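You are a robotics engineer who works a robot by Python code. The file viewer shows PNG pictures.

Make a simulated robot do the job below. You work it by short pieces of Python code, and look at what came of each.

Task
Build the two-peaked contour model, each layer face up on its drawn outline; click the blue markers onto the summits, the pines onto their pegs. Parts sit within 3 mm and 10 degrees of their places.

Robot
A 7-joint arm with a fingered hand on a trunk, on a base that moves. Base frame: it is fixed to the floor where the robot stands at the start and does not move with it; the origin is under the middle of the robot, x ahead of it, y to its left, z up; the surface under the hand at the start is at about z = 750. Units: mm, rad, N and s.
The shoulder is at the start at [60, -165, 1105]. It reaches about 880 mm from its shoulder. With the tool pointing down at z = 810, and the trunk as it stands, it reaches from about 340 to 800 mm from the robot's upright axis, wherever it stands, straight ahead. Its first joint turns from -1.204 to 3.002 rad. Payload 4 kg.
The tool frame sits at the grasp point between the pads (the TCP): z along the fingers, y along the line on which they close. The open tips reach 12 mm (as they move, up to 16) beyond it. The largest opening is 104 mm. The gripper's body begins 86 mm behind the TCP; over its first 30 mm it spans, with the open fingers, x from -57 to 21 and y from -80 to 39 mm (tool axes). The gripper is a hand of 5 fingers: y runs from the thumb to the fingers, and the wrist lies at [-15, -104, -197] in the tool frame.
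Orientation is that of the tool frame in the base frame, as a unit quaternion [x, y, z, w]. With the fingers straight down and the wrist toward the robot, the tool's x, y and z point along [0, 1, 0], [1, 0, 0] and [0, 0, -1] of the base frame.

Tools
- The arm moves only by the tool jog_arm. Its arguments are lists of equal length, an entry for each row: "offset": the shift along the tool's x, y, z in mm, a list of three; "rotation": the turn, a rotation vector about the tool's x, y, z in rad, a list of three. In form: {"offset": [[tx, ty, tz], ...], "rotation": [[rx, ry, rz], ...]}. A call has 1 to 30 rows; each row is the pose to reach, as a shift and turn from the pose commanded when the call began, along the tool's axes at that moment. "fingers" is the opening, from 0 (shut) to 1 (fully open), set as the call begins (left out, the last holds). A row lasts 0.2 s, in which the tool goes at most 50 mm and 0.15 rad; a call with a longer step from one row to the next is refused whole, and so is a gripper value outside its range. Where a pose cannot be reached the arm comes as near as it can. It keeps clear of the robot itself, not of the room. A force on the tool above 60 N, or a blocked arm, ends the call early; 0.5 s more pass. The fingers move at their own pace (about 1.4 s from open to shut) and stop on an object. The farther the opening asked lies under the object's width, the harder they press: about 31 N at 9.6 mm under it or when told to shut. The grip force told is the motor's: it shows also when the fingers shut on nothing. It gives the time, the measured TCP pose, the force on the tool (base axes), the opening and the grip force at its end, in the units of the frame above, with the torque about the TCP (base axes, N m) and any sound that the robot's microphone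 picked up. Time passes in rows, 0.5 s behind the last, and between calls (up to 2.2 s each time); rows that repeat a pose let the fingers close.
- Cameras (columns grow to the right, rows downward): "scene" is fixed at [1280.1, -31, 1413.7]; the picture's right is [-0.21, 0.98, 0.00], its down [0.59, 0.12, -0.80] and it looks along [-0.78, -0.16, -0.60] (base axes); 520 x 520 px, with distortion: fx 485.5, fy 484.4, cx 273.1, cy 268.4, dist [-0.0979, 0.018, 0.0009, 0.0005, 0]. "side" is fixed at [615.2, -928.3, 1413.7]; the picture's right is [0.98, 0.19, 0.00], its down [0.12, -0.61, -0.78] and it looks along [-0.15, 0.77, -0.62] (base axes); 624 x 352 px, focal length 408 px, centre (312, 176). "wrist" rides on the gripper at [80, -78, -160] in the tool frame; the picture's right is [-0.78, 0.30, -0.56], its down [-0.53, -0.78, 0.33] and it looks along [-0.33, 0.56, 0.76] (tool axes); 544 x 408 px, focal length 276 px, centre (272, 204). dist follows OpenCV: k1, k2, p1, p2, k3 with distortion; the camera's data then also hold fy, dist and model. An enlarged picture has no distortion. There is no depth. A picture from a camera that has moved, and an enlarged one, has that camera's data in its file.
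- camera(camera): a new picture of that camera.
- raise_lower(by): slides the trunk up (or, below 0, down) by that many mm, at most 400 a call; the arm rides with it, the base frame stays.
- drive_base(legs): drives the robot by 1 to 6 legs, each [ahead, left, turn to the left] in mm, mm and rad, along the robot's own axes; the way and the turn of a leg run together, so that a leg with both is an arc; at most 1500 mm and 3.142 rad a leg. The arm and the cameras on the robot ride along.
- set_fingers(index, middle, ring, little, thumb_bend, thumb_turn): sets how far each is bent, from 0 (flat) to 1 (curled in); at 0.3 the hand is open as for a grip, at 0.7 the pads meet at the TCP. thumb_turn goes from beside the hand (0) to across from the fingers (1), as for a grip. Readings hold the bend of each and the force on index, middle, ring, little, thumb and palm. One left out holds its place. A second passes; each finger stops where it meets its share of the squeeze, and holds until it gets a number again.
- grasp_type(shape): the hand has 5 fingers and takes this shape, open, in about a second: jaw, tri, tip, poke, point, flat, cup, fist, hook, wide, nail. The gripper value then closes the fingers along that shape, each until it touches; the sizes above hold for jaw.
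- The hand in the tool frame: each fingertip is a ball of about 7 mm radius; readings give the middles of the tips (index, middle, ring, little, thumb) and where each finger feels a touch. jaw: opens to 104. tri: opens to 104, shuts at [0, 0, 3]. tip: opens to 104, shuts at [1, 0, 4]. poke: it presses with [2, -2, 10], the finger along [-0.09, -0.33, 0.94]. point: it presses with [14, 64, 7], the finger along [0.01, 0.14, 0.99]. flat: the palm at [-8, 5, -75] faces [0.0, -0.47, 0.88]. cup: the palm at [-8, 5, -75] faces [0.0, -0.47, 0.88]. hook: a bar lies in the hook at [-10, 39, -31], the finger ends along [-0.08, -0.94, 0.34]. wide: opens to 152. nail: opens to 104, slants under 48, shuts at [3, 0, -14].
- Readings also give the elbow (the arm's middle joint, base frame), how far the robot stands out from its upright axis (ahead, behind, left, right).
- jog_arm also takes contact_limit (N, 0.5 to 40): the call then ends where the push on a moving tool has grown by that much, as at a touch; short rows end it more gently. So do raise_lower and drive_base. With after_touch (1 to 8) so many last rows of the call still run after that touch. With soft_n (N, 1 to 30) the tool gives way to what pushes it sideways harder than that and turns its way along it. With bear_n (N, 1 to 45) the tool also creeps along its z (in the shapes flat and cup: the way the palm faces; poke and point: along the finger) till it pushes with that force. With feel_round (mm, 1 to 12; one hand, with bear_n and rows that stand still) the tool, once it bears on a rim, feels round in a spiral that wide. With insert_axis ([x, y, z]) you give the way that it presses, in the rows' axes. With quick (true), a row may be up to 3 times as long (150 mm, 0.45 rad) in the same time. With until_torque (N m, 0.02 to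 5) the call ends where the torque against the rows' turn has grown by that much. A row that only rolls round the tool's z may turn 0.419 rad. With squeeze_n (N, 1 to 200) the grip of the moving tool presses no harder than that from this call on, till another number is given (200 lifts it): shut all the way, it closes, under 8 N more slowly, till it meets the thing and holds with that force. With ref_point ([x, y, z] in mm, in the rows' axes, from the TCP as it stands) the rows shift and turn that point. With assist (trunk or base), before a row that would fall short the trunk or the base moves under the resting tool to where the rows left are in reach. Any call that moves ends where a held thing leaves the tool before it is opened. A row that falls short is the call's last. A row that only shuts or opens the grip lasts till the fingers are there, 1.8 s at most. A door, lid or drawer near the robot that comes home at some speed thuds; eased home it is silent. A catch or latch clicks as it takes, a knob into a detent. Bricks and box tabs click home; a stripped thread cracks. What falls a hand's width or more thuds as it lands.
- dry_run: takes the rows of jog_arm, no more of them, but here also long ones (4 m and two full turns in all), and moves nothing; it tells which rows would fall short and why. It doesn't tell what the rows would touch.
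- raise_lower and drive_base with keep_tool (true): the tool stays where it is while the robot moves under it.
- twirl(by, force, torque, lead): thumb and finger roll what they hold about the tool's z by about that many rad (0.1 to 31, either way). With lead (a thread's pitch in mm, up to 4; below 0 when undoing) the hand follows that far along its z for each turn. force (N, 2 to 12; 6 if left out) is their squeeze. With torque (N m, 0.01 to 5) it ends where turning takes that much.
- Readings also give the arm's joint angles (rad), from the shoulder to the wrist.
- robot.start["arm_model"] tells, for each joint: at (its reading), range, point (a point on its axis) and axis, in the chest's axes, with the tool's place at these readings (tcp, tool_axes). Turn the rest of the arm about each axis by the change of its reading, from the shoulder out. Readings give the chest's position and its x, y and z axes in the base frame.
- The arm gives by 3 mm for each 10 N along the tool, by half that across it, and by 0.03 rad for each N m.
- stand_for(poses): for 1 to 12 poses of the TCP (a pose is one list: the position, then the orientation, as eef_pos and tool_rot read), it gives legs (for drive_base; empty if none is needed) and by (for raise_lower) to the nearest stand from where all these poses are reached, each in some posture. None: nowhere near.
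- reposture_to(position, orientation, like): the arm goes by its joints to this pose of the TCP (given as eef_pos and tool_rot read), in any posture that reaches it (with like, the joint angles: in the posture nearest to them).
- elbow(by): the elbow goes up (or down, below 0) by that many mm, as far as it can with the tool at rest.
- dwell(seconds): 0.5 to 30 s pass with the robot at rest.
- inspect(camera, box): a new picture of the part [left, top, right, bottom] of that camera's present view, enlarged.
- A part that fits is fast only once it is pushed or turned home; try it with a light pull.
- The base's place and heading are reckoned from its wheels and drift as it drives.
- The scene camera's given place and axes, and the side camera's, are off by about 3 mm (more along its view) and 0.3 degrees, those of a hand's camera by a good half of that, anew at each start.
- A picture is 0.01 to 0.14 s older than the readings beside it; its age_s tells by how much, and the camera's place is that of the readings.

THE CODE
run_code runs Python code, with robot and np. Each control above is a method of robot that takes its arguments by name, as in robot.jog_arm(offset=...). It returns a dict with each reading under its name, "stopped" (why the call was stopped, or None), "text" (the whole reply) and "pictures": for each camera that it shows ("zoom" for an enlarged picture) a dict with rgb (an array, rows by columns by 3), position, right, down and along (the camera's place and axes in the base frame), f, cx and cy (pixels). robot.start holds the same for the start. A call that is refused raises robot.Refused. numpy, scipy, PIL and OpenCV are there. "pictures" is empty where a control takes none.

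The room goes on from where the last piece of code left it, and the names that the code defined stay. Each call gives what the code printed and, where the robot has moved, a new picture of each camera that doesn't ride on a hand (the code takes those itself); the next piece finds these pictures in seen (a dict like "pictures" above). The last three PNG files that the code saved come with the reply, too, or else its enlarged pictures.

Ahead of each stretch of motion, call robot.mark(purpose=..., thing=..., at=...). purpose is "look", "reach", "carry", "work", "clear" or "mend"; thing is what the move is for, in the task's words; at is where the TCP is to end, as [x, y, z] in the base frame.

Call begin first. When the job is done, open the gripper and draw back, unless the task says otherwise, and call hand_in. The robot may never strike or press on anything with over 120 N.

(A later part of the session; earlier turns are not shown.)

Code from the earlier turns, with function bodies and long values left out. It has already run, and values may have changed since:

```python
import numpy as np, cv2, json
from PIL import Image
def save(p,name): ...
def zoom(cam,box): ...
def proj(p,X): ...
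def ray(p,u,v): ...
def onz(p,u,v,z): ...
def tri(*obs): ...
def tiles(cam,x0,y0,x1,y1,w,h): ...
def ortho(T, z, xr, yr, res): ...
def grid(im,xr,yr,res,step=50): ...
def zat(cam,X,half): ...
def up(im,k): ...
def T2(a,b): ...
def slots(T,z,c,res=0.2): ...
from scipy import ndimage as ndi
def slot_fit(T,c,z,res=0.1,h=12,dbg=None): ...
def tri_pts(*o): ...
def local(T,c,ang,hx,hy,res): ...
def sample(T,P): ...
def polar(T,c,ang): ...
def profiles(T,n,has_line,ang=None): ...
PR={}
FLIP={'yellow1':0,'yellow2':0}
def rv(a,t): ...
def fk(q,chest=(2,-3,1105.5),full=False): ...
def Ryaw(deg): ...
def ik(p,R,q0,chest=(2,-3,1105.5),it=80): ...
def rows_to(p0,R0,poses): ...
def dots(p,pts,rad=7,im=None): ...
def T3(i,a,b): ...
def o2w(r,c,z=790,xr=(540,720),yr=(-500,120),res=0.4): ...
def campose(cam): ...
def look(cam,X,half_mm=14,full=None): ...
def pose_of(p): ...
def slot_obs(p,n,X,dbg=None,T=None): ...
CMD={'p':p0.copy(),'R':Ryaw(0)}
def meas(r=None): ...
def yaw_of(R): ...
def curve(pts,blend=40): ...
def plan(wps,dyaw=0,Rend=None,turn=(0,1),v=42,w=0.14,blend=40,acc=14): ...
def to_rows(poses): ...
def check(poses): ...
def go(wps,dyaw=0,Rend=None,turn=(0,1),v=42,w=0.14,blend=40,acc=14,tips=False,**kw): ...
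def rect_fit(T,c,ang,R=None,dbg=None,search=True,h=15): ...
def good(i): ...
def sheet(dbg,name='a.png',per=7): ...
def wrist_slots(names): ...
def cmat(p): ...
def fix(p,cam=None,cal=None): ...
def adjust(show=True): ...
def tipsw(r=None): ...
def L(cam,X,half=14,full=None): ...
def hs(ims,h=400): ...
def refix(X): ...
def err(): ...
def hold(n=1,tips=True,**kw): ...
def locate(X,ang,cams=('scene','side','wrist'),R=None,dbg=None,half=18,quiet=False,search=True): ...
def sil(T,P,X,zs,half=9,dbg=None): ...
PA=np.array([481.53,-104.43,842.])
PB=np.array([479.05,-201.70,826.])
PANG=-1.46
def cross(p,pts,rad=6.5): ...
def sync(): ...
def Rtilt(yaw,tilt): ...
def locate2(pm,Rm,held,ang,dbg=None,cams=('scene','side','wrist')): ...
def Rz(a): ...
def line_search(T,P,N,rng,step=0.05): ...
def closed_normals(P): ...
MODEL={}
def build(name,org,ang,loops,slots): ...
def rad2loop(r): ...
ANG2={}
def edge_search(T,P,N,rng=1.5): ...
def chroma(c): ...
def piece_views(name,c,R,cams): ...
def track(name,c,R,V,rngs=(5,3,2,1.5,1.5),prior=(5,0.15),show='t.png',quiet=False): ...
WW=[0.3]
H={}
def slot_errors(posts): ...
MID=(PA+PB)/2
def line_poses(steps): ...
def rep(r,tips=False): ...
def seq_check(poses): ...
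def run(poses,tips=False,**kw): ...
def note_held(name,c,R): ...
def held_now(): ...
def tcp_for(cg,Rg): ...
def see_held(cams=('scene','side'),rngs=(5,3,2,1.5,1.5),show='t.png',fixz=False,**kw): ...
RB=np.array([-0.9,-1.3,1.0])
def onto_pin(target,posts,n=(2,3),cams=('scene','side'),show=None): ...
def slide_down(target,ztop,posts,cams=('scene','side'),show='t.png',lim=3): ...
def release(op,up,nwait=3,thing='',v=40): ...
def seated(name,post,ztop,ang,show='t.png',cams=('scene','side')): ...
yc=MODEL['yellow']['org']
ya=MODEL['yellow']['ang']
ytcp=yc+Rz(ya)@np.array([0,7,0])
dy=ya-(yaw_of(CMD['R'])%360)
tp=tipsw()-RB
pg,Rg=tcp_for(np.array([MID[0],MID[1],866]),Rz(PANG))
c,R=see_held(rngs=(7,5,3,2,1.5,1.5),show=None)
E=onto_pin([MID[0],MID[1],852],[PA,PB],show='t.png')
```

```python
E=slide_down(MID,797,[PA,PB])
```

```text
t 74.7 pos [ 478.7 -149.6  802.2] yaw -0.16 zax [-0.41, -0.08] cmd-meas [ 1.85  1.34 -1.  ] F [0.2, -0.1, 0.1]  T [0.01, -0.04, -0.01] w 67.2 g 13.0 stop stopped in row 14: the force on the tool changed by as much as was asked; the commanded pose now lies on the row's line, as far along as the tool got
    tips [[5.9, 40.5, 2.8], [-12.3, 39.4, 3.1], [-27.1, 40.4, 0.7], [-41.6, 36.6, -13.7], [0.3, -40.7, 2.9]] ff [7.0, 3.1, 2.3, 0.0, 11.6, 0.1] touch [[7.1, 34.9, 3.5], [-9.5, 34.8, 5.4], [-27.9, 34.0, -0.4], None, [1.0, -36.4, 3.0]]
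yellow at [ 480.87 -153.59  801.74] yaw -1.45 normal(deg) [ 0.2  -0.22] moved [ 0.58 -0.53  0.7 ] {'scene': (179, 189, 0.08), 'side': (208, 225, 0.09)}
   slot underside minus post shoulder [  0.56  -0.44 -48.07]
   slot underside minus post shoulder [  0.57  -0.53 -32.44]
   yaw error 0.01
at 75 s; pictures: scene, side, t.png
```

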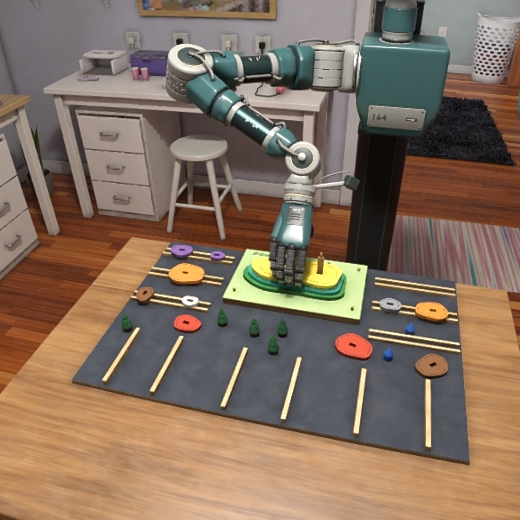

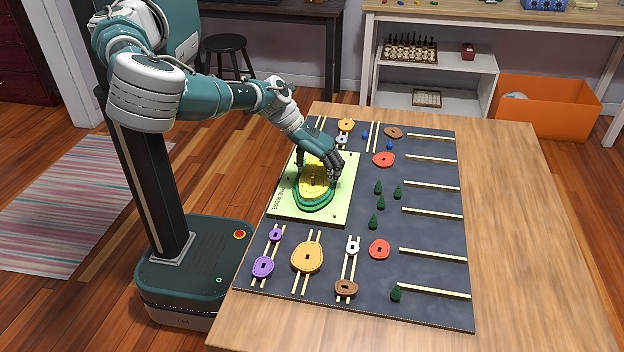

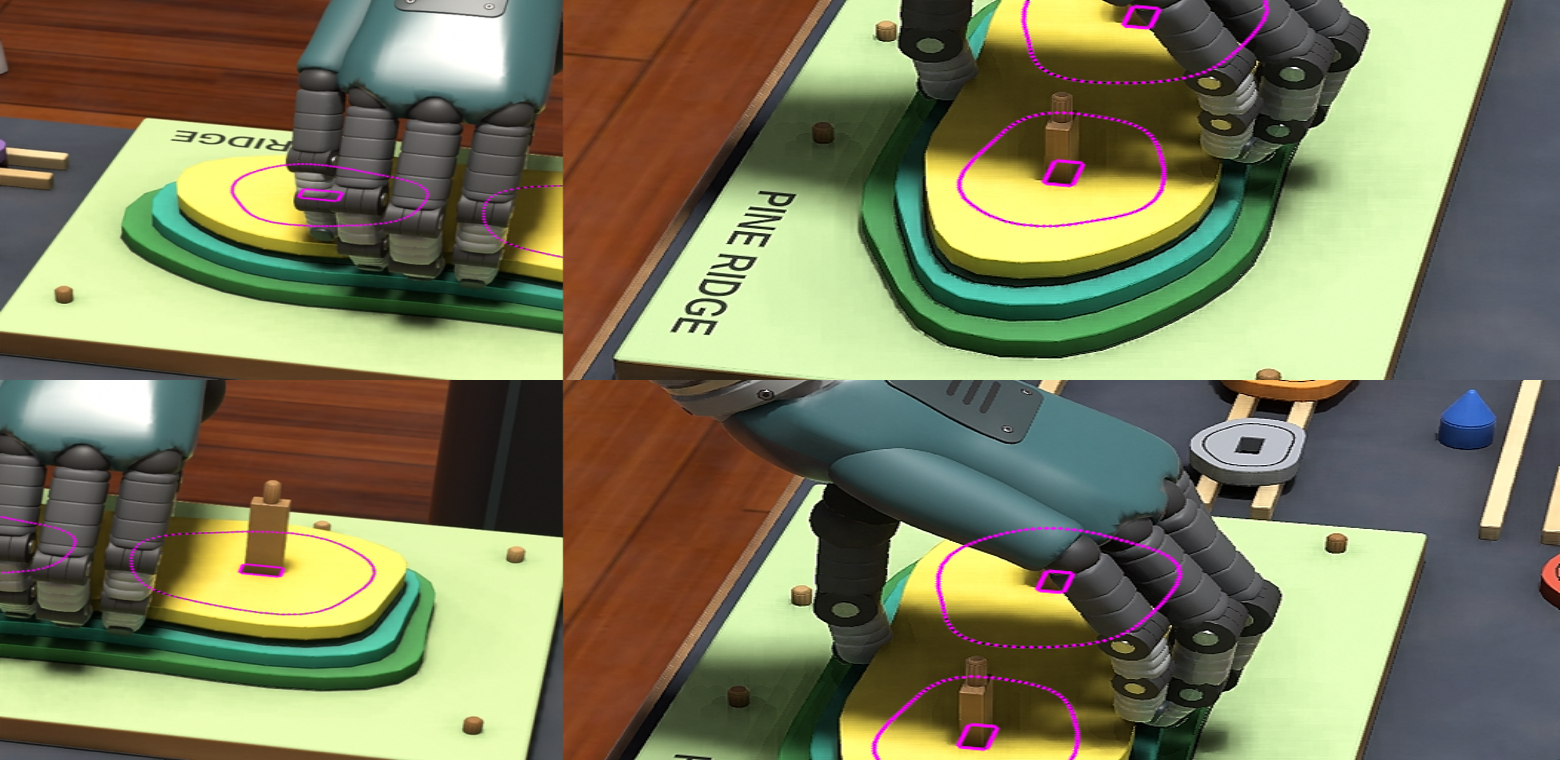

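```python
release(0.56,78,2,'yellow layer')
robot.mark(purpose='reach',thing='large orange layer',at=[504,-396,772])
rep(robot.grasp_type(shape='tri'),True)
seated('yellow',MID,797,PANG)
# outer contours in each layer's own frame, from the outline that the layer below bears
EDGE={}
for chain in (['yellow1','oL','rL','bL','pL','gray','white'],['yellow2','oS','rS','bS','pS']):
    for lo,hi in zip(chain,chain[1:]):
        r=ndi.median_filter(np.roll(PR[lo][0],60*((FLIP[lo]+FLIP[hi])%2)),5,mode='wrap')-0.15; EDGE[hi]=rad2loop(r)[:,:2]
TURN={n:(PANG+180*FLIP[n]-ANG2[n]+180)%360-180 for n in EDGE}; print({k:round(v,1) for k,v in TURN.items()})
from scipy.optimize import linprog
def contacts(n,phi,s,xs=(0.3,6.5,-11.3),r=5.3):
    """hand heading phi in the layer's frame, TCP shifted by s along tool x; thumb, index, middle"""
    ey=np.array([np.cos(np.radians(phi)),np.sin(np.radians(phi))]); ex=np.array([-ey[1],ey[0]])
    E=EDGE[n]; t=np.linspace(0,len(E),1440,endpoint=False); E=np.stack([np.interp(t,np.arange(len(E)),ndi.gaussian_filter1d(E[:,k],1,mode='wrap'),period=len(E)) for k in(0,1)],-1)
    X=E@ex-s;Y=E@ey; out=[]
    for x,sg in zip(xs,(-1,1,1)):
        m=abs(X-x)<r
        if not m.any(): return None
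        y=sg*Y[m]+np.sqrt(r*r-(X[m]-x)**2); i=y.argmax(); cp=np.array([X[m][i],Y[m][i]]); ce=np.array([x,sg*y[i]])
        out.append((cp,(cp-ce)/r,ce))
    return out
def need_mu(C):
    for mu in np.arange(0,0.8,0.02):
        W=[];
        for cp,nn,_ in C:
            tt=np.array([-nn[1],nn[0]])
            for sg in(1,-1): f=nn+sg*mu*tt; W.append([f[0],f[1],(cp[0]*f[1]-cp[1]*f[0])/20])
        W=np.array(W).T; A=np.vstack([W,[1,1,0,0,0,0]])
        r=linprog(np.zeros(6),A_eq=A,b_eq=[0,0,0,1],A_ub=[[0,0,-1,-1,0,0],[0,0,0,0,-1,-1]],b_ub=[-0.33,-0.33],bounds=(0,None))
        if r.status==0: return mu
    return 9
GQ={}
for n in EDGE:
    row=[]
    for phi in range(-180,180,10):
        best=(9,0,0)
        for s in(-4,-2,0,2,4,6,8):
            C=contacts(n,phi,s)
            if C is None: continue
            mu=max(abs(C[0][1][0])*0.7,need_mu(C)) 
            if mu+0.003*abs(s-2)<best[0]: best=(mu+0.003*abs(s-2),s,C[1][2][1]-C[2][2][1],(C[1][2][1]+C[2][2][1])/2-C[0][2][1]-10.6)
        GQ[n,phi]=best
        if best[0]<0.09: row.append('%d(s%d,w%.0f,d%.0f)'%((phi+ANG2[n]+180)%360-180,best[1],best[3],best[2]))
    print(n,'pick headings:',' '.join(row))
```

```text
t 77.5 pos [ 477.9 -150.   879.8] yaw -0.16 zax [-0.49, 0.0] cmd-meas [2.65 1.74 0.1 ] F [-0.2, 0.3, 0.1]  T [0.02, 0.0, -0.03] w 86.4 g 0.0 stop None
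t 78.3 pos [ 478.2 -149.6  879.6] yaw -0.16 zax [-0.49, 0.0] cmd-meas [2.35 1.34 0.3 ] F [-0.3, 1.4, 0.2]  T [-0.01, 0.02, -0.01] w 97.2 g 0.1 stop None
    tips [[7.4, 57.3, 3.2], [-9.2, 58.9, 4.3], [-24.9, -7.5, -53.0], [-36.3, -8.7, -56.5], [-0.2, -59.5, 2.0]] ff [0.0, 0.0, 0.1, 0.1, 0.0, 0.0] touch None
yellow at [ 480.51 -153.09  797.07] yaw -1.61 normal(deg) [-0.03  0.04] moved [ 0.22 -0.03  0.07] {'scene': (292, 297, 0.07), 'side': (292, 307, 0.08)}
{'oL': np.float64(-180.0), 'rL': np.float64(-162.0), 'bL': np.float64(-40.9), 'pL': np.float64(-0.1), 'gray': np.float64(-179.8), 'white': np.float64(-0.1), 'oS': np.float64(180.0), 'rS': np.float64(10.7), 'bS': np.float64(84.9), 'pS': np.float64(-0.1)}
oL pick headings: 178(s4,w62,d1) -171(s4,w62,d2) -101(s2,w77,d2) -91(s6,w77,d-0) -81(s6,w76,d-1) -71(s4,w75,d-2) -11(s-2,w62,d0) -1(s-4,w62,d1) 68(s2,w74,d3) 88(s-4,w77,d1) 98(s0,w77,d-1) 168(s2,w63,d-0)
rL pick headings: 160(s4,w55,d1) 170(s2,w55,d2) -179(s2,w55,d2) -129(s0,w67,d3) -119(s2,w68,d3) -109(s4,w68,d0) -99(s4,w67,d-1) -89(s4,w67,d-2) -29(s-2,w55,d-1) -19(s-4,w55,d1) 40(s4,w64,d4) 70(s-2,w68,d1) 80(s0,w68,d-1)
bL pick headings: -140(s-2,w47,d-0) -130(s0,w48,d1) -50(s0,w59,d0) -40(s0,w59,d0) 49(s2,w47,d1) 109(s0,w58,d3) 119(s2,w59,d2) 129(s2,w59,d1) 139(s2,w58,d0) 149(s2,w58,d-1) -150(s-2,w48,d-1)
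pL pick headings: 178(s0,w40,d-1) -171(s0,w40,d2) -91(s0,w50,d1) 8(s2,w39,d1) 68(s2,w49,d3) 78(s2,w49,d2) 88(s2,w49,d1) 98(s2,w49,d0) 108(s2,w49,d-0) 168(s0,w40,d-2)
gray pick headings: 178(s-2,w31,d3) -111(s0,w39,d5) -101(s2,w40,d2) -91(s2,w40,d1) -81(s0,w41,d2) -11(s0,w33,d-2) -1(s2,w33,d-0) 8(s2,w33,d2) 88(s0,w41,d1) 98(s2,w40,d-1) 118(s0,w39,d-2)
white pick headings: 178(s2,w26,d1) -171(s2,w25,d3) -161(s2,w25,d5) -151(s2,w26,d6) -101(s0,w31,d3) -91(s0,w31,d2) -71(s0,w31,d-0) -61(s2,w30,d-3) -1(s0,w24,d2) 58(s0,w30,d5) 68(s0,w30,d5) 88(s2,w31,d1) 98(s0,w31,d3) 148(s2,w26,d-4) 158(s0,w26,d-2) 168(s2,w26,d-2)
oS pick headings: 178(s-4,w48,d1) -91(s2,w63,d2) -81(s4,w62,d-1) -1(s4,w48,d1) 8(s4,w48,d2) 88(s-2,w62,d2) 98(s0,w62,d-1) 168(s-2,w48,d0)
rS pick headings: 167(s2,w40,d1) 177(s2,w40,d2) -112(s-2,w51,d4) -102(s-2,w52,d2) -92(s0,w52,d-0) -22(s0,w41,d-1) -12(s0,w40,d-1) 77(s4,w52,d0) 97(s0,w50,d-1) 107(s0,w49,d-5)
bS pick headings: 93(s2,w32,d1) 103(s0,w32,d3) -166(s0,w43,d1) -106(s2,w33,d-3) -96(s0,w33,d-1) -86(s0,w33,d0) -76(s0,w33,d2) -6(s2,w42,d3) 3(s4,w42,d-0) 23(s0,w40,d-2) 33(s-2,w40,d-2)
pS pick headings: 178(s0,w24,d1) -171(s0,w24,d2) -101(s-4,w29,d8) -81(s2,w32,d1) -31(s2,w26,d-2) -21(s4,w26,d-4) -11(s2,w26,d-1) -1(s2,w25,d0) 8(s2,w26,d2) 18(s2,w26,d3) 68(s2,w31,d4) 78(s2,w31,d3) 88(s4,w31,d-2) 98(s0,w30,d2) 108(s-2,w30,d2) 118(s-2,w30,d-1) 128(s0,w30,d-3)
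at 79 s; pictures: scene, side, t.png
```

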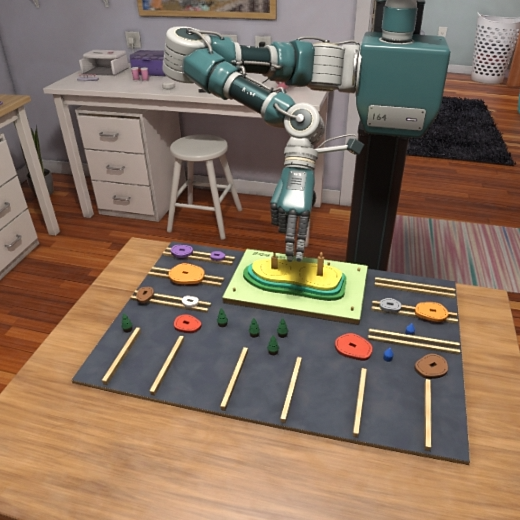

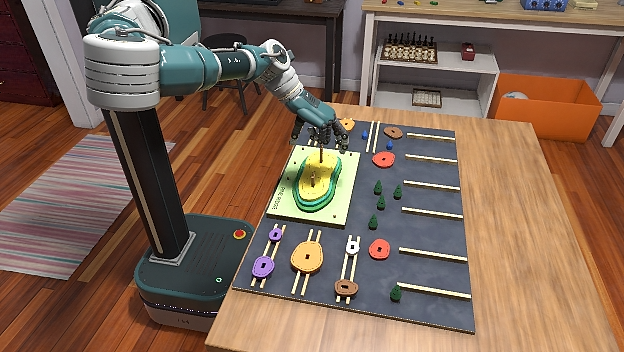

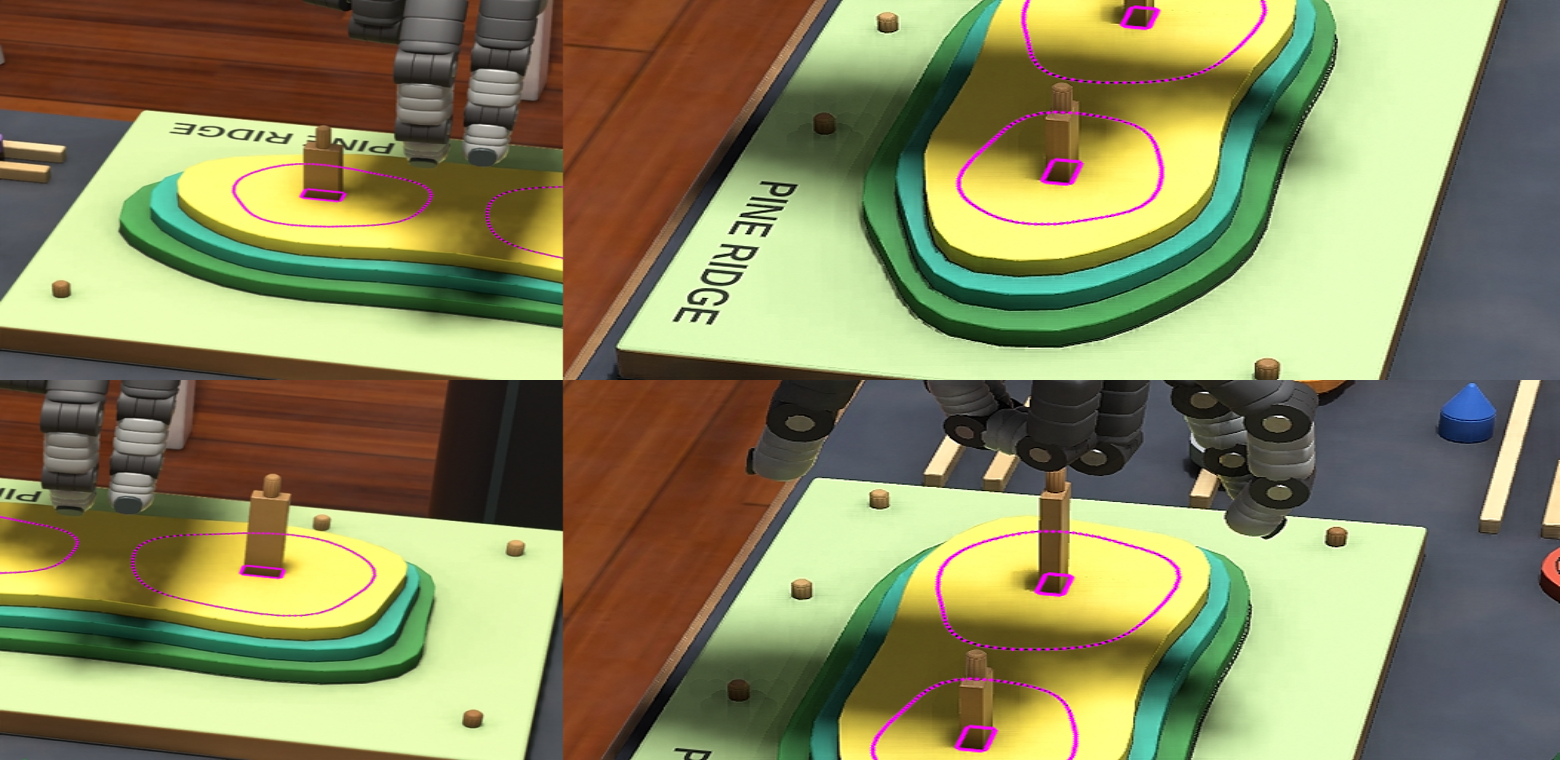

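```python
def chain_check(items):
    """items: (position, unwrapped heading); via a height of 885"""
    seq=[]; y0=yaw_of(CMD['R']); p0_=CMD['p']
    for P,y in items:
        P=np.array(P,float); n=max(1,int(np.ceil(abs(y-y0)/45))); a=np.r_[p0_[:2],885]; b=np.r_[P[:2],885]
        for k in range(1,n+1): seq.append((a+(b-a)*k/n,Ryaw(y0+(y-y0)*k/n)))
        seq+=[(P,Ryaw(y)),(b,Ryaw(y))]; y0=y;p0_=P
    return len(seq),seq_check(seq)
A_=[481,-104,808];B_=[479,-202,808]
print('oL,oS168',chain_check([([504,-396,771],-11),(A_,169),([517,130,771],168),(B_,-12)]))
print('oS-1',chain_check([([517,130,771],-1),(B_,179),([504,-396,771],168),(A_,-12)]))
print('oS-1, rL160',chain_check([([517,130,771],-1),(B_,179),([638,-19,767],160),(A_,-2)]))
print('rL-29',chain_check([([638,-19,767],-29),(A_,169),([646,-342,767],167),(B_,178)]))
print('gray',chain_check([([515,45,771],-1),([481,-104,838],179)]))
print('gray178',chain_check([([515,45,771],178),([481,-104,838],-2)]))
print('rest',chain_check([([658,127,767],49),(A_,8),([423,-434,771],8),([588,-454,771],3),(B_,88),([425,-349,771],-1)]))
```

```text
oL,oS168 (18, 'every row is in reach')
oS-1 (18, 'every row is in reach')
oS-1, rL160 (18, 'would fall short: row 10, 11, 12, 13 (row 10: joint 6 at its end (1 is at the shoulder); short by 42.0 mm and 0.052 rad; another posture of the arm reaches the last pose; with assist the robot looks for a place from which the rows are in reach)')
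rL-29 (16, 'would fall short: row 11, 12, 13, 14 (row 11: joint 6 at its end (1 is at the shoulder); short by 78.0 mm and 0.0 rad; another posture of the arm reaches the last pose; with assist the robot looks for a place from which the rows are in reach)')
gray (9, 'every row is in reach')
gray178 (12, 'every row is in reach')
rest (21, 'every row is in reach')
at 81 s; pictures: scene, side
```

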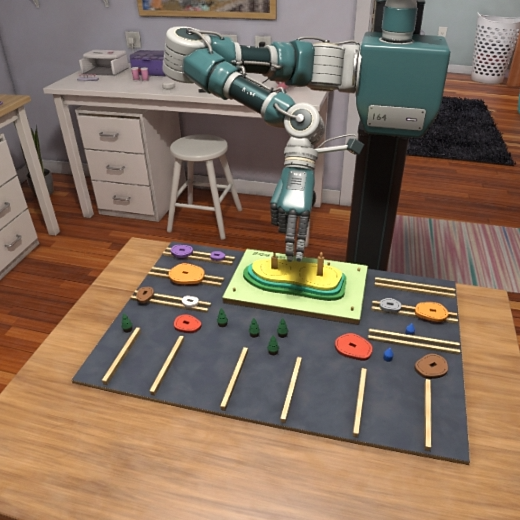

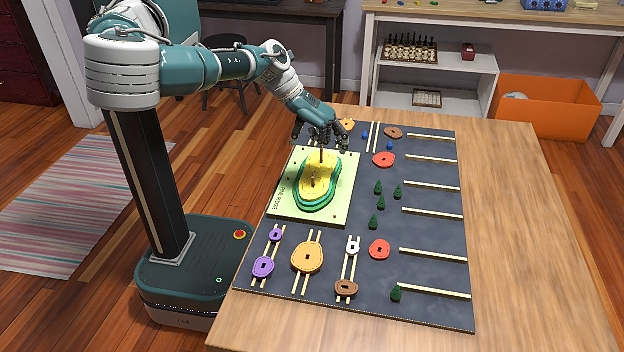

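```python
XS=(0.0,7.4,-9.4)
def grasp_for(n,heading,c=None,ang=None,srange=np.arange(-6,8.1,1)):
    c=MODEL[n]['org'] if c is None else c; ang=MODEL[n]['ang'] if ang is None else ang; phi=heading-ang; best=None
    for s in srange:
        C=contacts(n,phi,s,XS)
        if C is None: continue
        q=max(abs(C[0][1][0])*0.7,need_mu(C))+0.004*abs(s-1)+0.01*abs(C[1][2][1]-C[2][2][1])
        if best is None or q<best[0]: best=(q,s,C)
    q,s,C=best; yf=max(C[1][2][1],C[2][2][1]); yt=C[0][2][1]; ym=((C[1][2][1]+C[2][2][1])/2+yt)/2; width=yf-yt-10.6
    ey=np.array([np.cos(np.radians(heading)),np.sin(np.radians(heading)),0]); ex=np.array([-ey[1],ey[0],0])
    print(n,'heading',heading,'s',s,'q %.2f width %.1f'%(q,width),'normals x',[round(float(k[1][0]),2) for k in C])
    return c+s*ex+ym*ey,width
def cur_yaw():
    y=yaw_of(CMD['R']); return y+360 if y<-135 else y
def reach(P,heading,op,hi=872,near=45,thing='',tilt=0,**kw):
    robot.mark(purpose='reach',thing=thing,at=np.round(P).tolist())
    d=P-CMD['p']; d[2]=0; Ld=np.linalg.norm(d)
    top=np.r_[P[:2],max(hi,CMD['p'][2])]
    ps=plan([top,P],dyaw=heading-cur_yaw(),Rend=Rtilt(heading,tilt),turn=(0,(Ld+0.3*(top[2]-P[2]))/(Ld+top[2]-P[2])),blend=min(top[2]-P[2]-near*0.7,Ld*0.6),w=0.146,v=40,acc=9)
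    c=check(ps); assert 'every row' in c,c
    return run(ps,fingers=op,tips=True,**kw)
def grip(n,width,sq=9,c=None,ang=None,cams=('scene','side'),under=14):
    hold(1,fingers=max(0,(width-under)/104),squeeze_n=sq)
    c=MODEL[n]['org'] if c is None else c; ang=MODEL[n]['ang'] if ang is None else ang
    note_held(n,c,Rz(ang)); H['ang']=PANG+180*FLIP[n]
def lift(dz,thing,post,cams=('scene','side','wrist'),v=14):
    robot.mark(purpose='carry',thing=thing,at=np.round(post).tolist())
    go([CMD['p']+[0,0,dz]],v=v,acc=3,tips=True)
    return see_held(cams=cams,rngs=(7,5,3,2,1.5,1.5),prior=(5,0.2))
WW[0]=0.05
P,wd=grasp_for('oL',-11); P[2]-=1.5
reach(P,-11,(wd+15)/104,thing='large orange layer')
grip('oL',wd)
c,R=lift(40,'large orange layer',[481,-104,808])
```

```text
oL heading -11 s -3.0 q 0.06 width 62.1 normals x [0.03, -0.24, 0.22]
t 84.4 pos [ 501.6 -401.3  773.7] yaw -10.71 zax [0.06, -0.25] cmd-meas [ 2.38  2.41 -2.27] F [0.4, 0.3, 0.3]  T [0.0, 0.0, -0.01] w 75.7 g 0.0 stop None
    tips [[7.6, 46.1, 3.7], [-9.0, 44.7, 2.0], [-25.0, -7.2, -55.0], [-36.6, -8.1, -62.4], [0.1, -46.3, 3.0]] ff [0.0, 0.1, 0.1, 0.0, 0.0, 0.0] touch None
t 85.7 pos [ 501.8 -401.2  773.8] yaw -10.71 zax [-0.03, -0.32] cmd-meas [ 2.18  2.31 -2.37] F [0.7, 1.0, 0.9] [-0.02, 0.27, 0.08] T [-0.01, 0.04, 0.01] w 56.9 g 9.4 stop None
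    tips [[9.1, 36.3, 3.6], [-9.2, 36.4, 4.2], [-24.8, -8.1, -60.3], [-35.7, -8.5, -66.2], [0.0, -36.0, 3.5]] ff [4.1, 4.4, 0.0, 0.1, 8.4, 0.0] touch [[7.0, 30.8, 4.1], [-7.2, 30.6, 4.5], None, None, [-0.8, -30.9, 2.7]]
t 87.8 pos [ 502.8 -399.9  811.8] yaw -10.71 zax [-0.03, -0.32] cmd-meas [ 1.18  1.01 -0.37] F [0.0, 0.1, -0.7]  T [0.0, -0.03, 0.01] w 56.6 g 8.8 stop None
    tips [[9.1, 36.3, 3.6], [-9.2, 36.4, 4.2], [-25.2, -4.5, -66.0], [-36.8, -6.2, -69.7], [0.0, -36.0, 3.5]] ff [4.1, 4.4, 0.0, 0.0, 8.5, 0.1] touch [[7.7, 31.1, 3.7], [-6.7, 30.8, 3.8], None, None, [-0.1, -30.3, 3.6]]
oL at [ 504.66 -395.16  811.9 ] yaw -1.64 normal(deg) [0.54 0.22] moved [ 0.24  0.76 -1.03] {'scene': (131, 131, 0.09), 'side': (77, 77, 0.07), 'wrist': (27, 98, 0.16)}
at 88 s; pictures: scene, side, t.png
```

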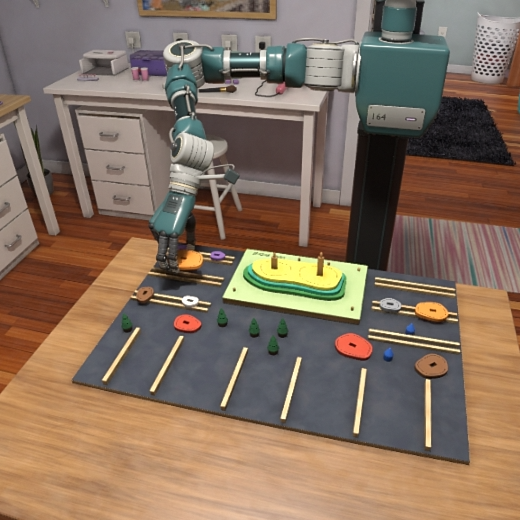

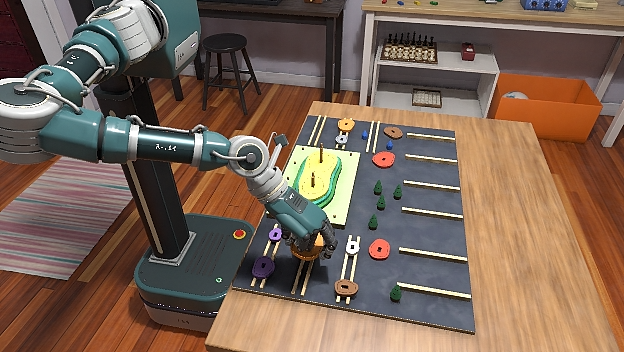

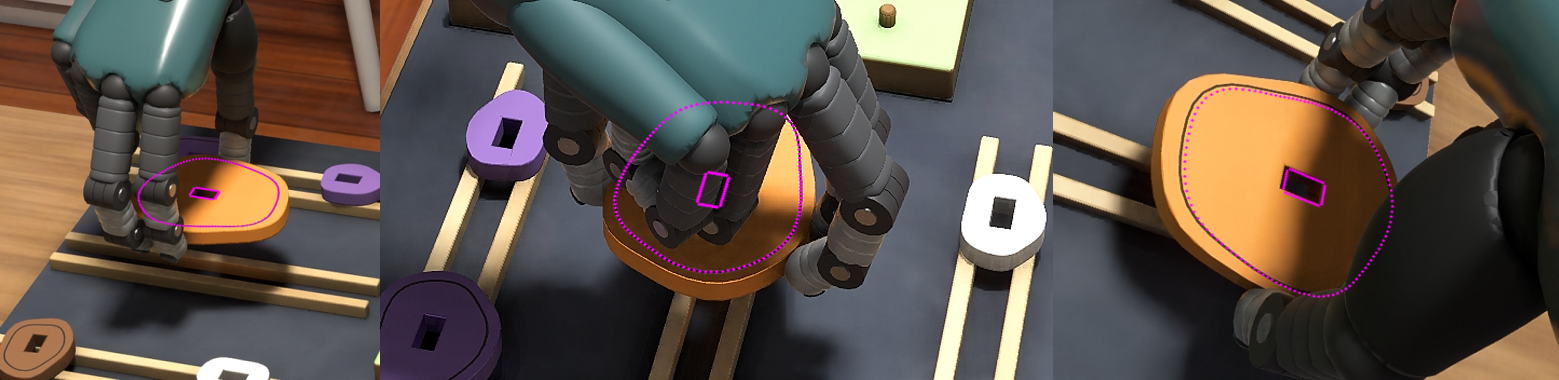

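```python
def carry(post,sign=None,clear=12,over=13,via=None,ztop=None):
    c,R=held_now(); yaw=np.degrees(np.arctan2(R[1,0],R[0,0])); dy=(H['ang']-yaw+180)%360-180
    if sign is not None and np.sign(dy)!=sign and abs(dy)>90: dy+=360*sign
    pg,Rg=tcp_for(np.array([post[0],post[1],post[2]+12+8+4]),Rz(H['ang']))
    zt=max(pg[2]+over,872 if ztop is None else ztop); d=pg-CMD['p']; d[2]=0; u=d/np.linalg.norm(d)
    wps=[np.r_[CMD['p'][:2]+u[:2]*min(30,np.linalg.norm(d)*0.2),zt+4]]+([] if via is None else via)+[np.r_[pg[:2],zt],pg]
    ps=plan(wps,dyaw=dy,Rend=Rg,turn=(0,0.96 if abs(dy)>90 else 0.85),blend=[40]*(len(wps)-2)+[max(8,zt-pg[2]-2)],v=36,w=0.146,acc=9)
    ck=check(ps); assert 'every row' in ck,ck
    return run(ps,tips=True)
carry(PA,+1)
c,R=see_held(rngs=(7,5,3,2,1.5,1.5),show=None); E=np.array(slot_errors([PA]))
assert np.abs(E[:,:2]).max()<6 and E[0,2]>13
E=onto_pin([PA[0],PA[1],852.5],[PA],show='t.png')
```

```text
t 93.4 pos [ 481.1 -102.8  866.7] yaw 169.29 zax [-0.46, -0.53] cmd-meas [ 1.09  2.1  -1.19] F [-0.1, 0.0, 0.1]  T [-0.01, 0.02, 0.02] w 56.4 g 9.5 stop None
    tips [[9.1, 36.3, 3.6], [-9.2, 36.4, 4.2], [-25.2, -4.5, -66.0], [-36.8, -6.2, -69.7], [0.0, -36.0, 3.5]] ff [4.1, 4.4, 0.0, 0.0, 8.5, 0.0] touch [[7.3, 30.3, 4.5], [-7.5, 31.0, 3.9], None, None, [-0.9, -30.2, 3.4]]
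oL at [ 481.07 -106.36  866.55] yaw 178.30 normal(deg) [-0.17  0.26] moved [-0.46 -1.93  0.55] {'scene': (109, 112, 0.07), 'side': (150, 169, 0.09)}
   slot underside minus post shoulder [-0.38 -1.97 16.55]
   yaw error -0.24
t 94.8 pos [ 481.4 -100.1  851.9] yaw 169.13 zax [-0.56, 0.13] cmd-meas [ 1.22  1.33 -0.41] F [-0.7, -0.1, 0.1]  T [0.01, -0.01, -0.02] w 56.4 g 8.9 stop None
oL at [ 481.79 -104.4   851.86] yaw 178.24 normal(deg) [ 0.02 -0.3 ] moved [ 0.26  0.03 -0.64] {'scene': (111, 113, 0.06), 'side': (168, 169, 0.09)}
   slot underside minus post shoulder [0.26 0.08 1.86]
   yaw error -0.30
at 95 s; pictures: scene, side, t.png
```

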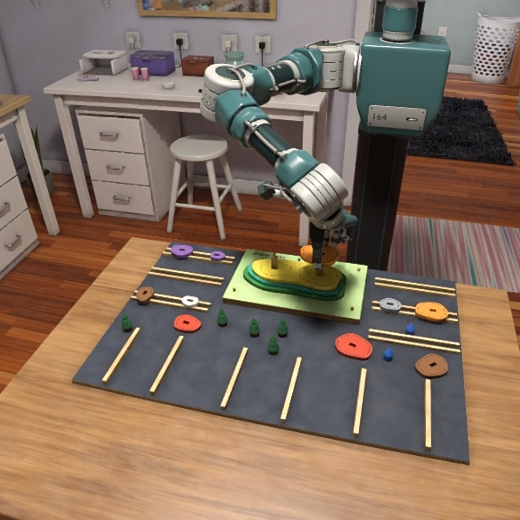

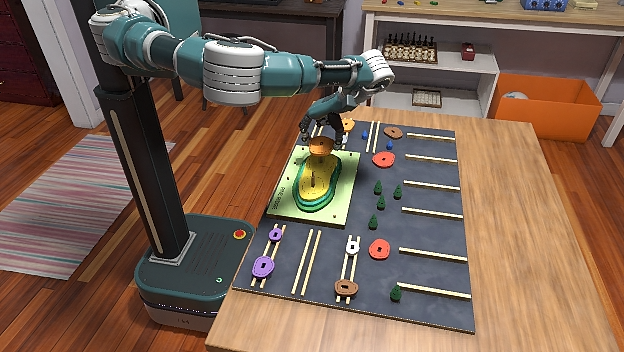

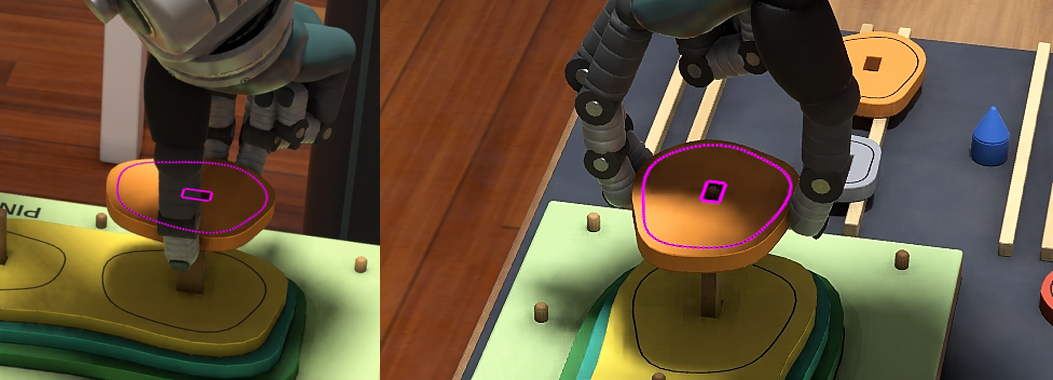

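```python
E=slide_down(PA,805,[PA],show=None)
assert H['cw'][2]<812 and np.abs(E[0,:2]).max()<1
release((wd+13)/104,872-CMD['p'][2],2,'large orange layer')
P,wd=grasp_for('oS',168); P[2]-=1.5
reach(P,168,(wd+15)/104,thing='small orange layer')
seated('oL',PA,805,PANG+180,show='a.png')
grip('oS',wd)
c,R=lift(40,'small orange layer',[479,-202,808],cams=('scene','side'))
```

```text
t 98.0 pos [ 482.6 -100.2  811.5] yaw 169.70 zax [-0.6, -0.35] cmd-meas [-0.27  1.4  -1.  ] F [-0.5, 0.6, 0.0]  T [0.01, -0.02, -0.01] w 56.4 g 8.8 stop stopped in row 13: the force on the tool changed by as much as was asked; the commanded pose now lies on the row's line, as far along as the tool got
    tips [[8.5, 35.5, 3.5], [-9.2, 35.1, 3.8], [-25.2, -4.5, -66.0], [-36.8, -6.2, -69.7], [0.0, -36.0, 3.5]] ff [4.3, 5.0, 0.0, 0.0, 8.6, 0.1] touch [[7.5, 30.9, 3.8], [-7.4, 31.4, 5.1], None, None, [0.0, -31.0, 3.6]]
oL at [ 481.74 -103.93  810.79] yaw 178.66 normal(deg) [ 0.07 -0.25] moved [ 0.21  0.5  -0.12] {'scene': (104, 104, 0.06), 'side': (133, 136, 0.08)}
   slot underside minus post shoulder [  0.18   0.53 -39.21]
   yaw error 0.12
t 100.7 pos [ 480.5 -100.9  870.8] yaw 169.70 zax [-0.44, -0.37] cmd-meas [1.83 2.1  1.2 ] F [0.2, 0.0, 0.1]  T [0.01, -0.01, -0.03] w 75.8 g 0.1 stop None
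oS heading 168 s -3.0 q 0.05 width 47.8 normals x [0.04, -0.26, 0.35]
t 104.2 pos [515.7 131.3 770.9] yaw 168.14 zax [0.07, -0.09] cmd-meas [1.85 2.3  0.53] F [2.1, -0.1, -0.1]  T [0.0, 0.03, 0.02] w 62.6 g 0.1 stop None
    tips [[9.0, 37.5, 4.1], [-9.2, 38.6, 3.9], [-24.3, -6.8, -54.6], [-35.5, -7.9, -61.0], [-0.9, -39.6, 3.1]] ff [0.0, 0.0, 0.0, 0.0, 0.0, 0.1] touch None
oL at [ 481.61 -103.91  805.02] yaw 179.16 normal(deg) [ 0.   -0.02] moved [0.08 0.52 0.02] {'scene': (147, 149, 0.1), 'side': (143, 149, 0.09)}
t 105.5 pos [515.7 131.5 771. ] yaw 168.14 zax [0.07, -0.09] cmd-meas [1.85 2.1  0.43] F [-0.4, -0.3, -0.3] [-0.22, -0.14, 0.2] T [0.03, 0.01, -0.01] w 42.1 g 8.9 stop None
    tips [[8.5, 27.7, 4.1], [-9.6, 29.3, 4.2], [-25.0, -6.8, -61.0], [-36.1, -7.9, -66.5], [0.7, -29.0, 3.2]] ff [4.4, 4.6, 0.1, 0.1, 8.7, 0.0] touch [[6.9, 23.2, 4.2], [-7.4, 24.7, 3.1], None, None, [0.4, -23.9, 2.0]]
t 107.6 pos [517.1 133.4 811.6] yaw 168.14 zax [0.07, -0.09] cmd-meas [ 0.45  0.2  -0.17] F [-0.6, 0.4, 0.2]  T [-0.03, -0.02, -0.01] w 41.9 g 8.8 stop None
    tips [[8.5, 27.7, 4.1], [-9.6, 29.3, 4.2], [-24.8, -4.7, -64.9], [-36.8, -6.3, -71.1], [-0.4, -29.9, 2.6]] ff [4.4, 4.6, 0.0, 0.0, 8.9, 0.0] touch [[7.5, 22.8, 3.7], [-7.1, 24.0, 3.8], None, None, [0.4, -24.2, 2.2]]
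oS at [517.73 130.25 812.89] yaw -3.43 normal(deg) [-0.75 -1.35] moved [ 0.14 -0.27 -0.05] {'scene': (73, 92, 0.18), 'side': (152, 166, 0.1)}
at 108 s; pictures: scene, side, a.png, t.png
```

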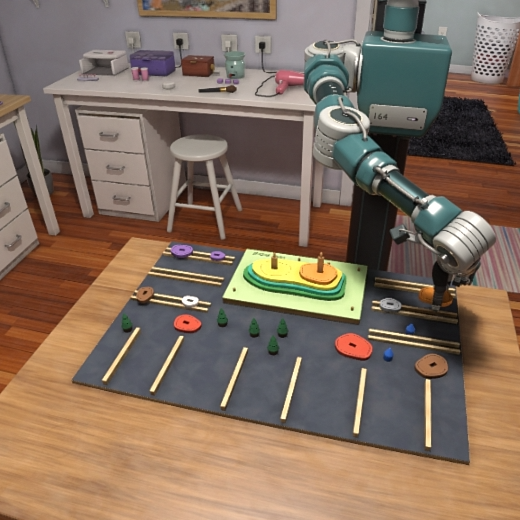

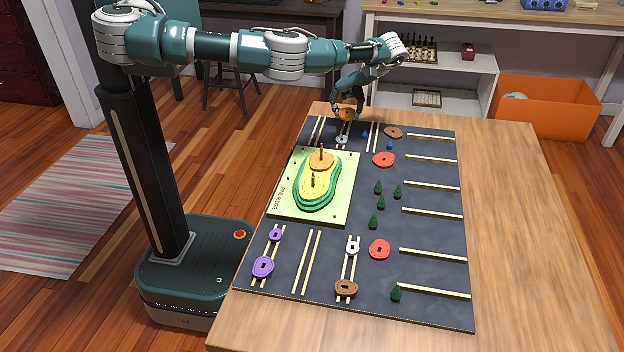

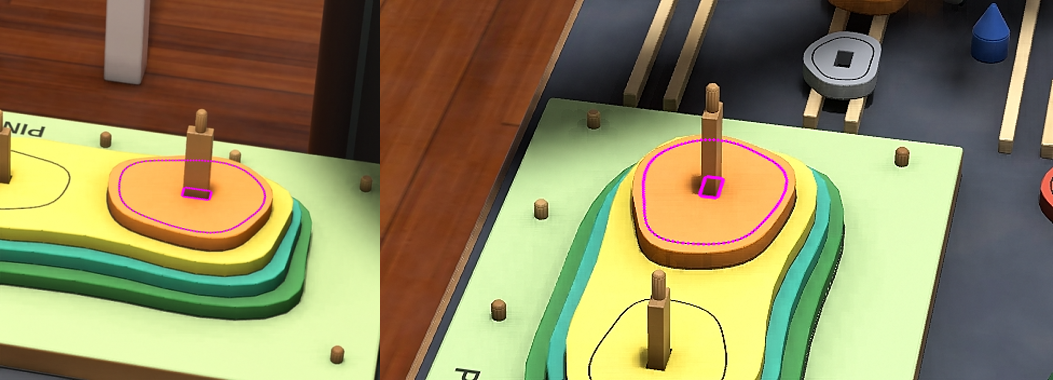

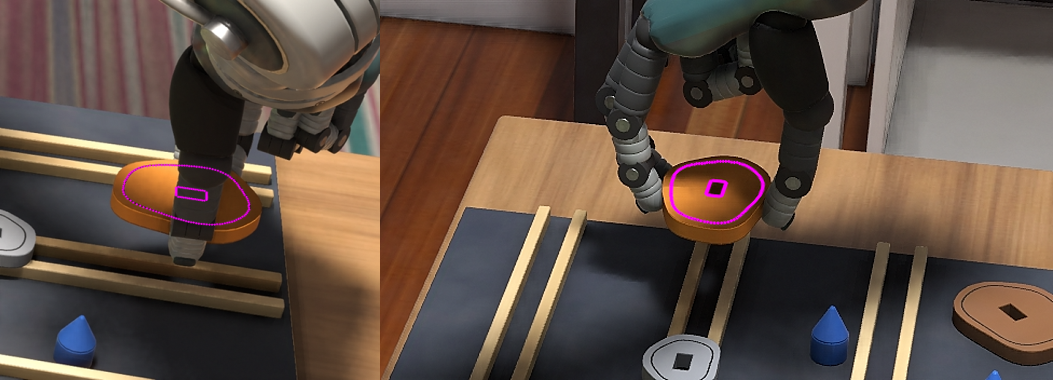

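```python
carry(PB,-1,ztop=876)
c,R=see_held(rngs=(7,5,3,2,1.5,1.5),show='a.png'); E=np.array(slot_errors([PB]))
assert np.abs(E[:,:2]).max()<6 and E[0,2]>13
E=onto_pin([PB[0],PB[1],836.5],[PB],show='t.png')
```

```text
t 113.7 pos [ 478.2 -204.5  849.4] yaw -10.23 zax [0.73, 0.91] cmd-meas [ 1.16 -0.5  -0.93] F [0.1, -0.2, 0.3]  T [0.01, -0.02, 0.0] w 40.6 g 8.8 stop None
    tips [[9.1, 27.2, 4.3], [-9.5, 28.7, 4.1], [-24.7, -4.1, -65.2], [-36.8, -6.3, -71.1], [-0.5, -29.4, 3.3]] ff [3.7, 4.4, 0.0, 0.0, 8.5, 0.1] touch [[7.6, 22.5, 4.4], [-7.4, 23.8, 4.9], None, None, [0.2, -24.8, 2.4]]
oS at [ 477.83 -202.38  850.68] yaw 178.17 normal(deg) [-0.15 -2.15] moved [-1.22 -0.68  0.68] {'scene': (97, 114, 0.09), 'side': (84, 89, 0.07)}
   slot underside minus post shoulder [-1.19 -0.41 16.69]
   yaw error -0.37
t 115.1 pos [ 477.  -204.7  835.2] yaw -9.81 zax [0.75, -0.72] cmd-meas [ 3.6   0.31 -0.82] F [-0.1, 0.2, -0.8]  T [0.0, 0.0, 0.01] w 40.6 g 8.6 stop None
oS at [ 478.46 -201.84  835.98] yaw 178.53 normal(deg) [-0.2 -0.3] moved [-0.59 -0.14 -0.52] {'scene': (97, 100, 0.09), 'side': (88, 93, 0.09)}
   slot underside minus post shoulder [-0.56 -0.11  1.98]
   yaw error -0.01
at 115 s; pictures: scene, side, a.png, t.png
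```

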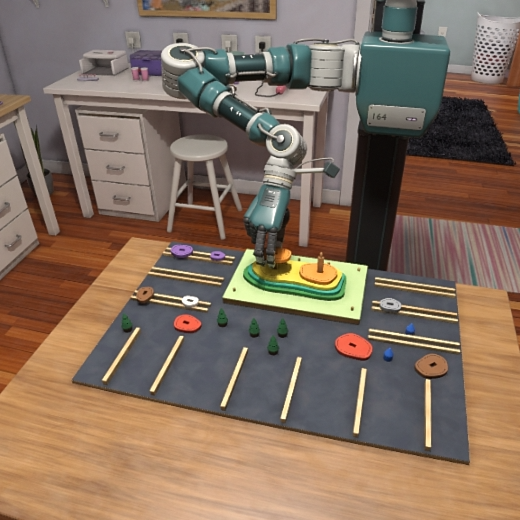

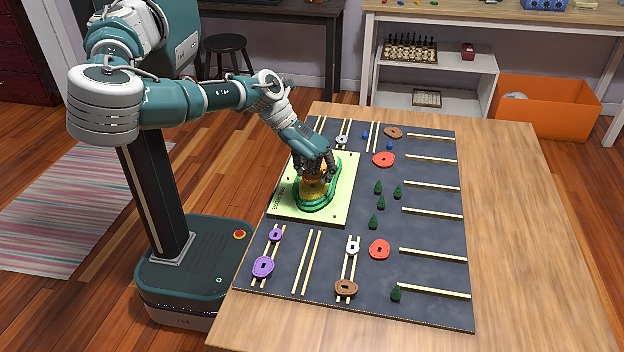

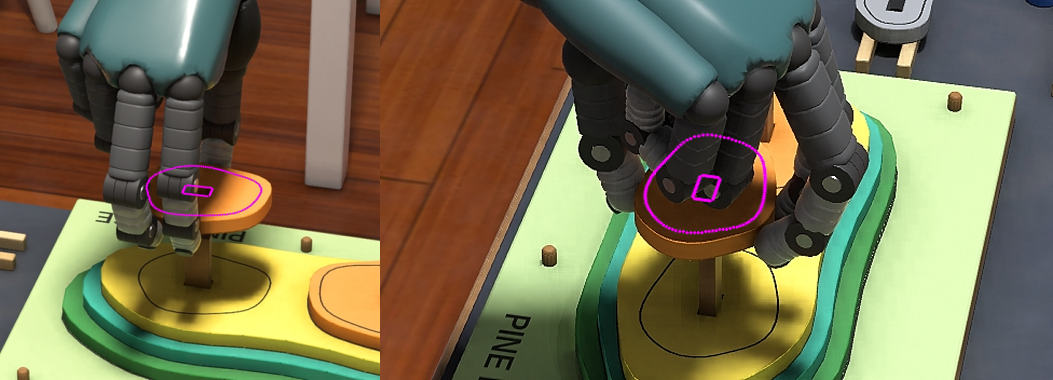

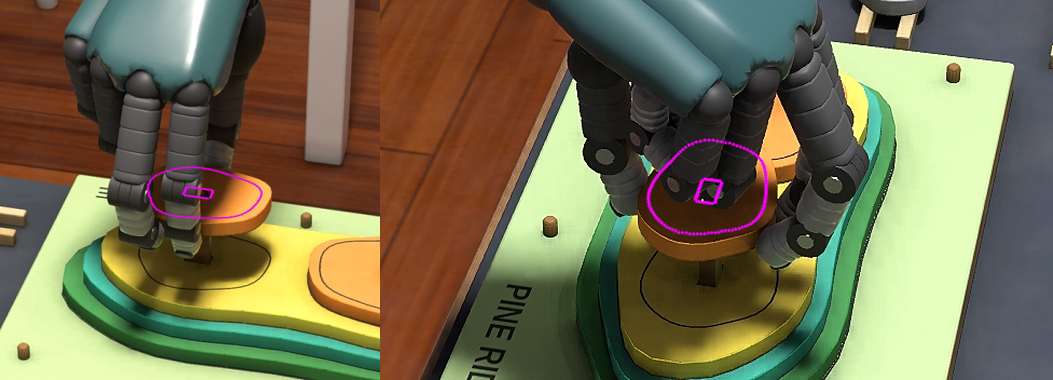

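```python
E=slide_down(PB,805,[PB],show=None)
assert H['cw'][2]<812.5 and np.abs(E[0,:2]).max()<1
release((wd+13)/104,858-CMD['p'][2],2,'small orange layer')
P,wd=grasp_for('rS',-12); P[2]=773
reach(P,-12,(wd+11)/104,hi=858,thing='small red layer',tilt=-0.8)
seated('oS',PB,805,PANG+180,show='a.png')
def to_mat(lim=3,n=5):
    return run([(CMD['p']+[0,0,-2*k],CMD['R']) for k in range(1,n+1)],tips=True,contact_limit=lim)
to_mat(); print(CMD['p'])
Image.fromarray(hs([L('side',P,45)['rgb'],L('scene',P,40)['rgb'],L('wrist',P,35)['rgb']],400)).save('b.png')
```

```text
t 117.5 pos [ 479.2 -204.8  810.9] yaw -9.81 zax [0.21, -1.32] cmd-meas [ 1.98  0.54 -1.  ] F [-0.1, 0.5, 0.0]  T [0.01, -0.01, 0.0] w 40.9 g 9.0 stop stopped in row 9: the force on the tool changed by as much as was asked; the commanded pose now lies on the row's line, as far along as the tool got
    tips [[9.1, 27.2, 4.3], [-9.5, 28.7, 4.1], [-24.7, -4.1, -65.2], [-36.8, -6.3, -71.1], [0.1, -29.9, 4.0]] ff [3.9, 4.6, 0.1, 0.1, 8.7, 0.1] touch [[8.2, 21.8, 4.0], [-8.0, 22.1, 4.6], None, None, [0.3, -24.3, 3.4]]
oS at [ 479.46 -201.71  812.99] yaw 178.63 normal(deg) [0.19 0.26] moved [ 0.41 -0.01  1.5 ] {'scene': (76, 85, 0.09), 'side': (88, 93, 0.08)}
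   slot underside minus post shoulder [  0.38  -0.03 -21.01]
   yaw error 0.09
Traceback (most recent call last):
  File "code48", line 3, in <module>
    assert H['cw'][2]<812.5 and np.abs(E[0,:2]).max()<1
           ^^^^^^^^^^^^^^^^^^^^^^^^^^^^^^^^^^^^^^^^^^^^
AssertionError
at 117 s; pictures: scene, side, 359_zoom.png, 360_zoom.png
```

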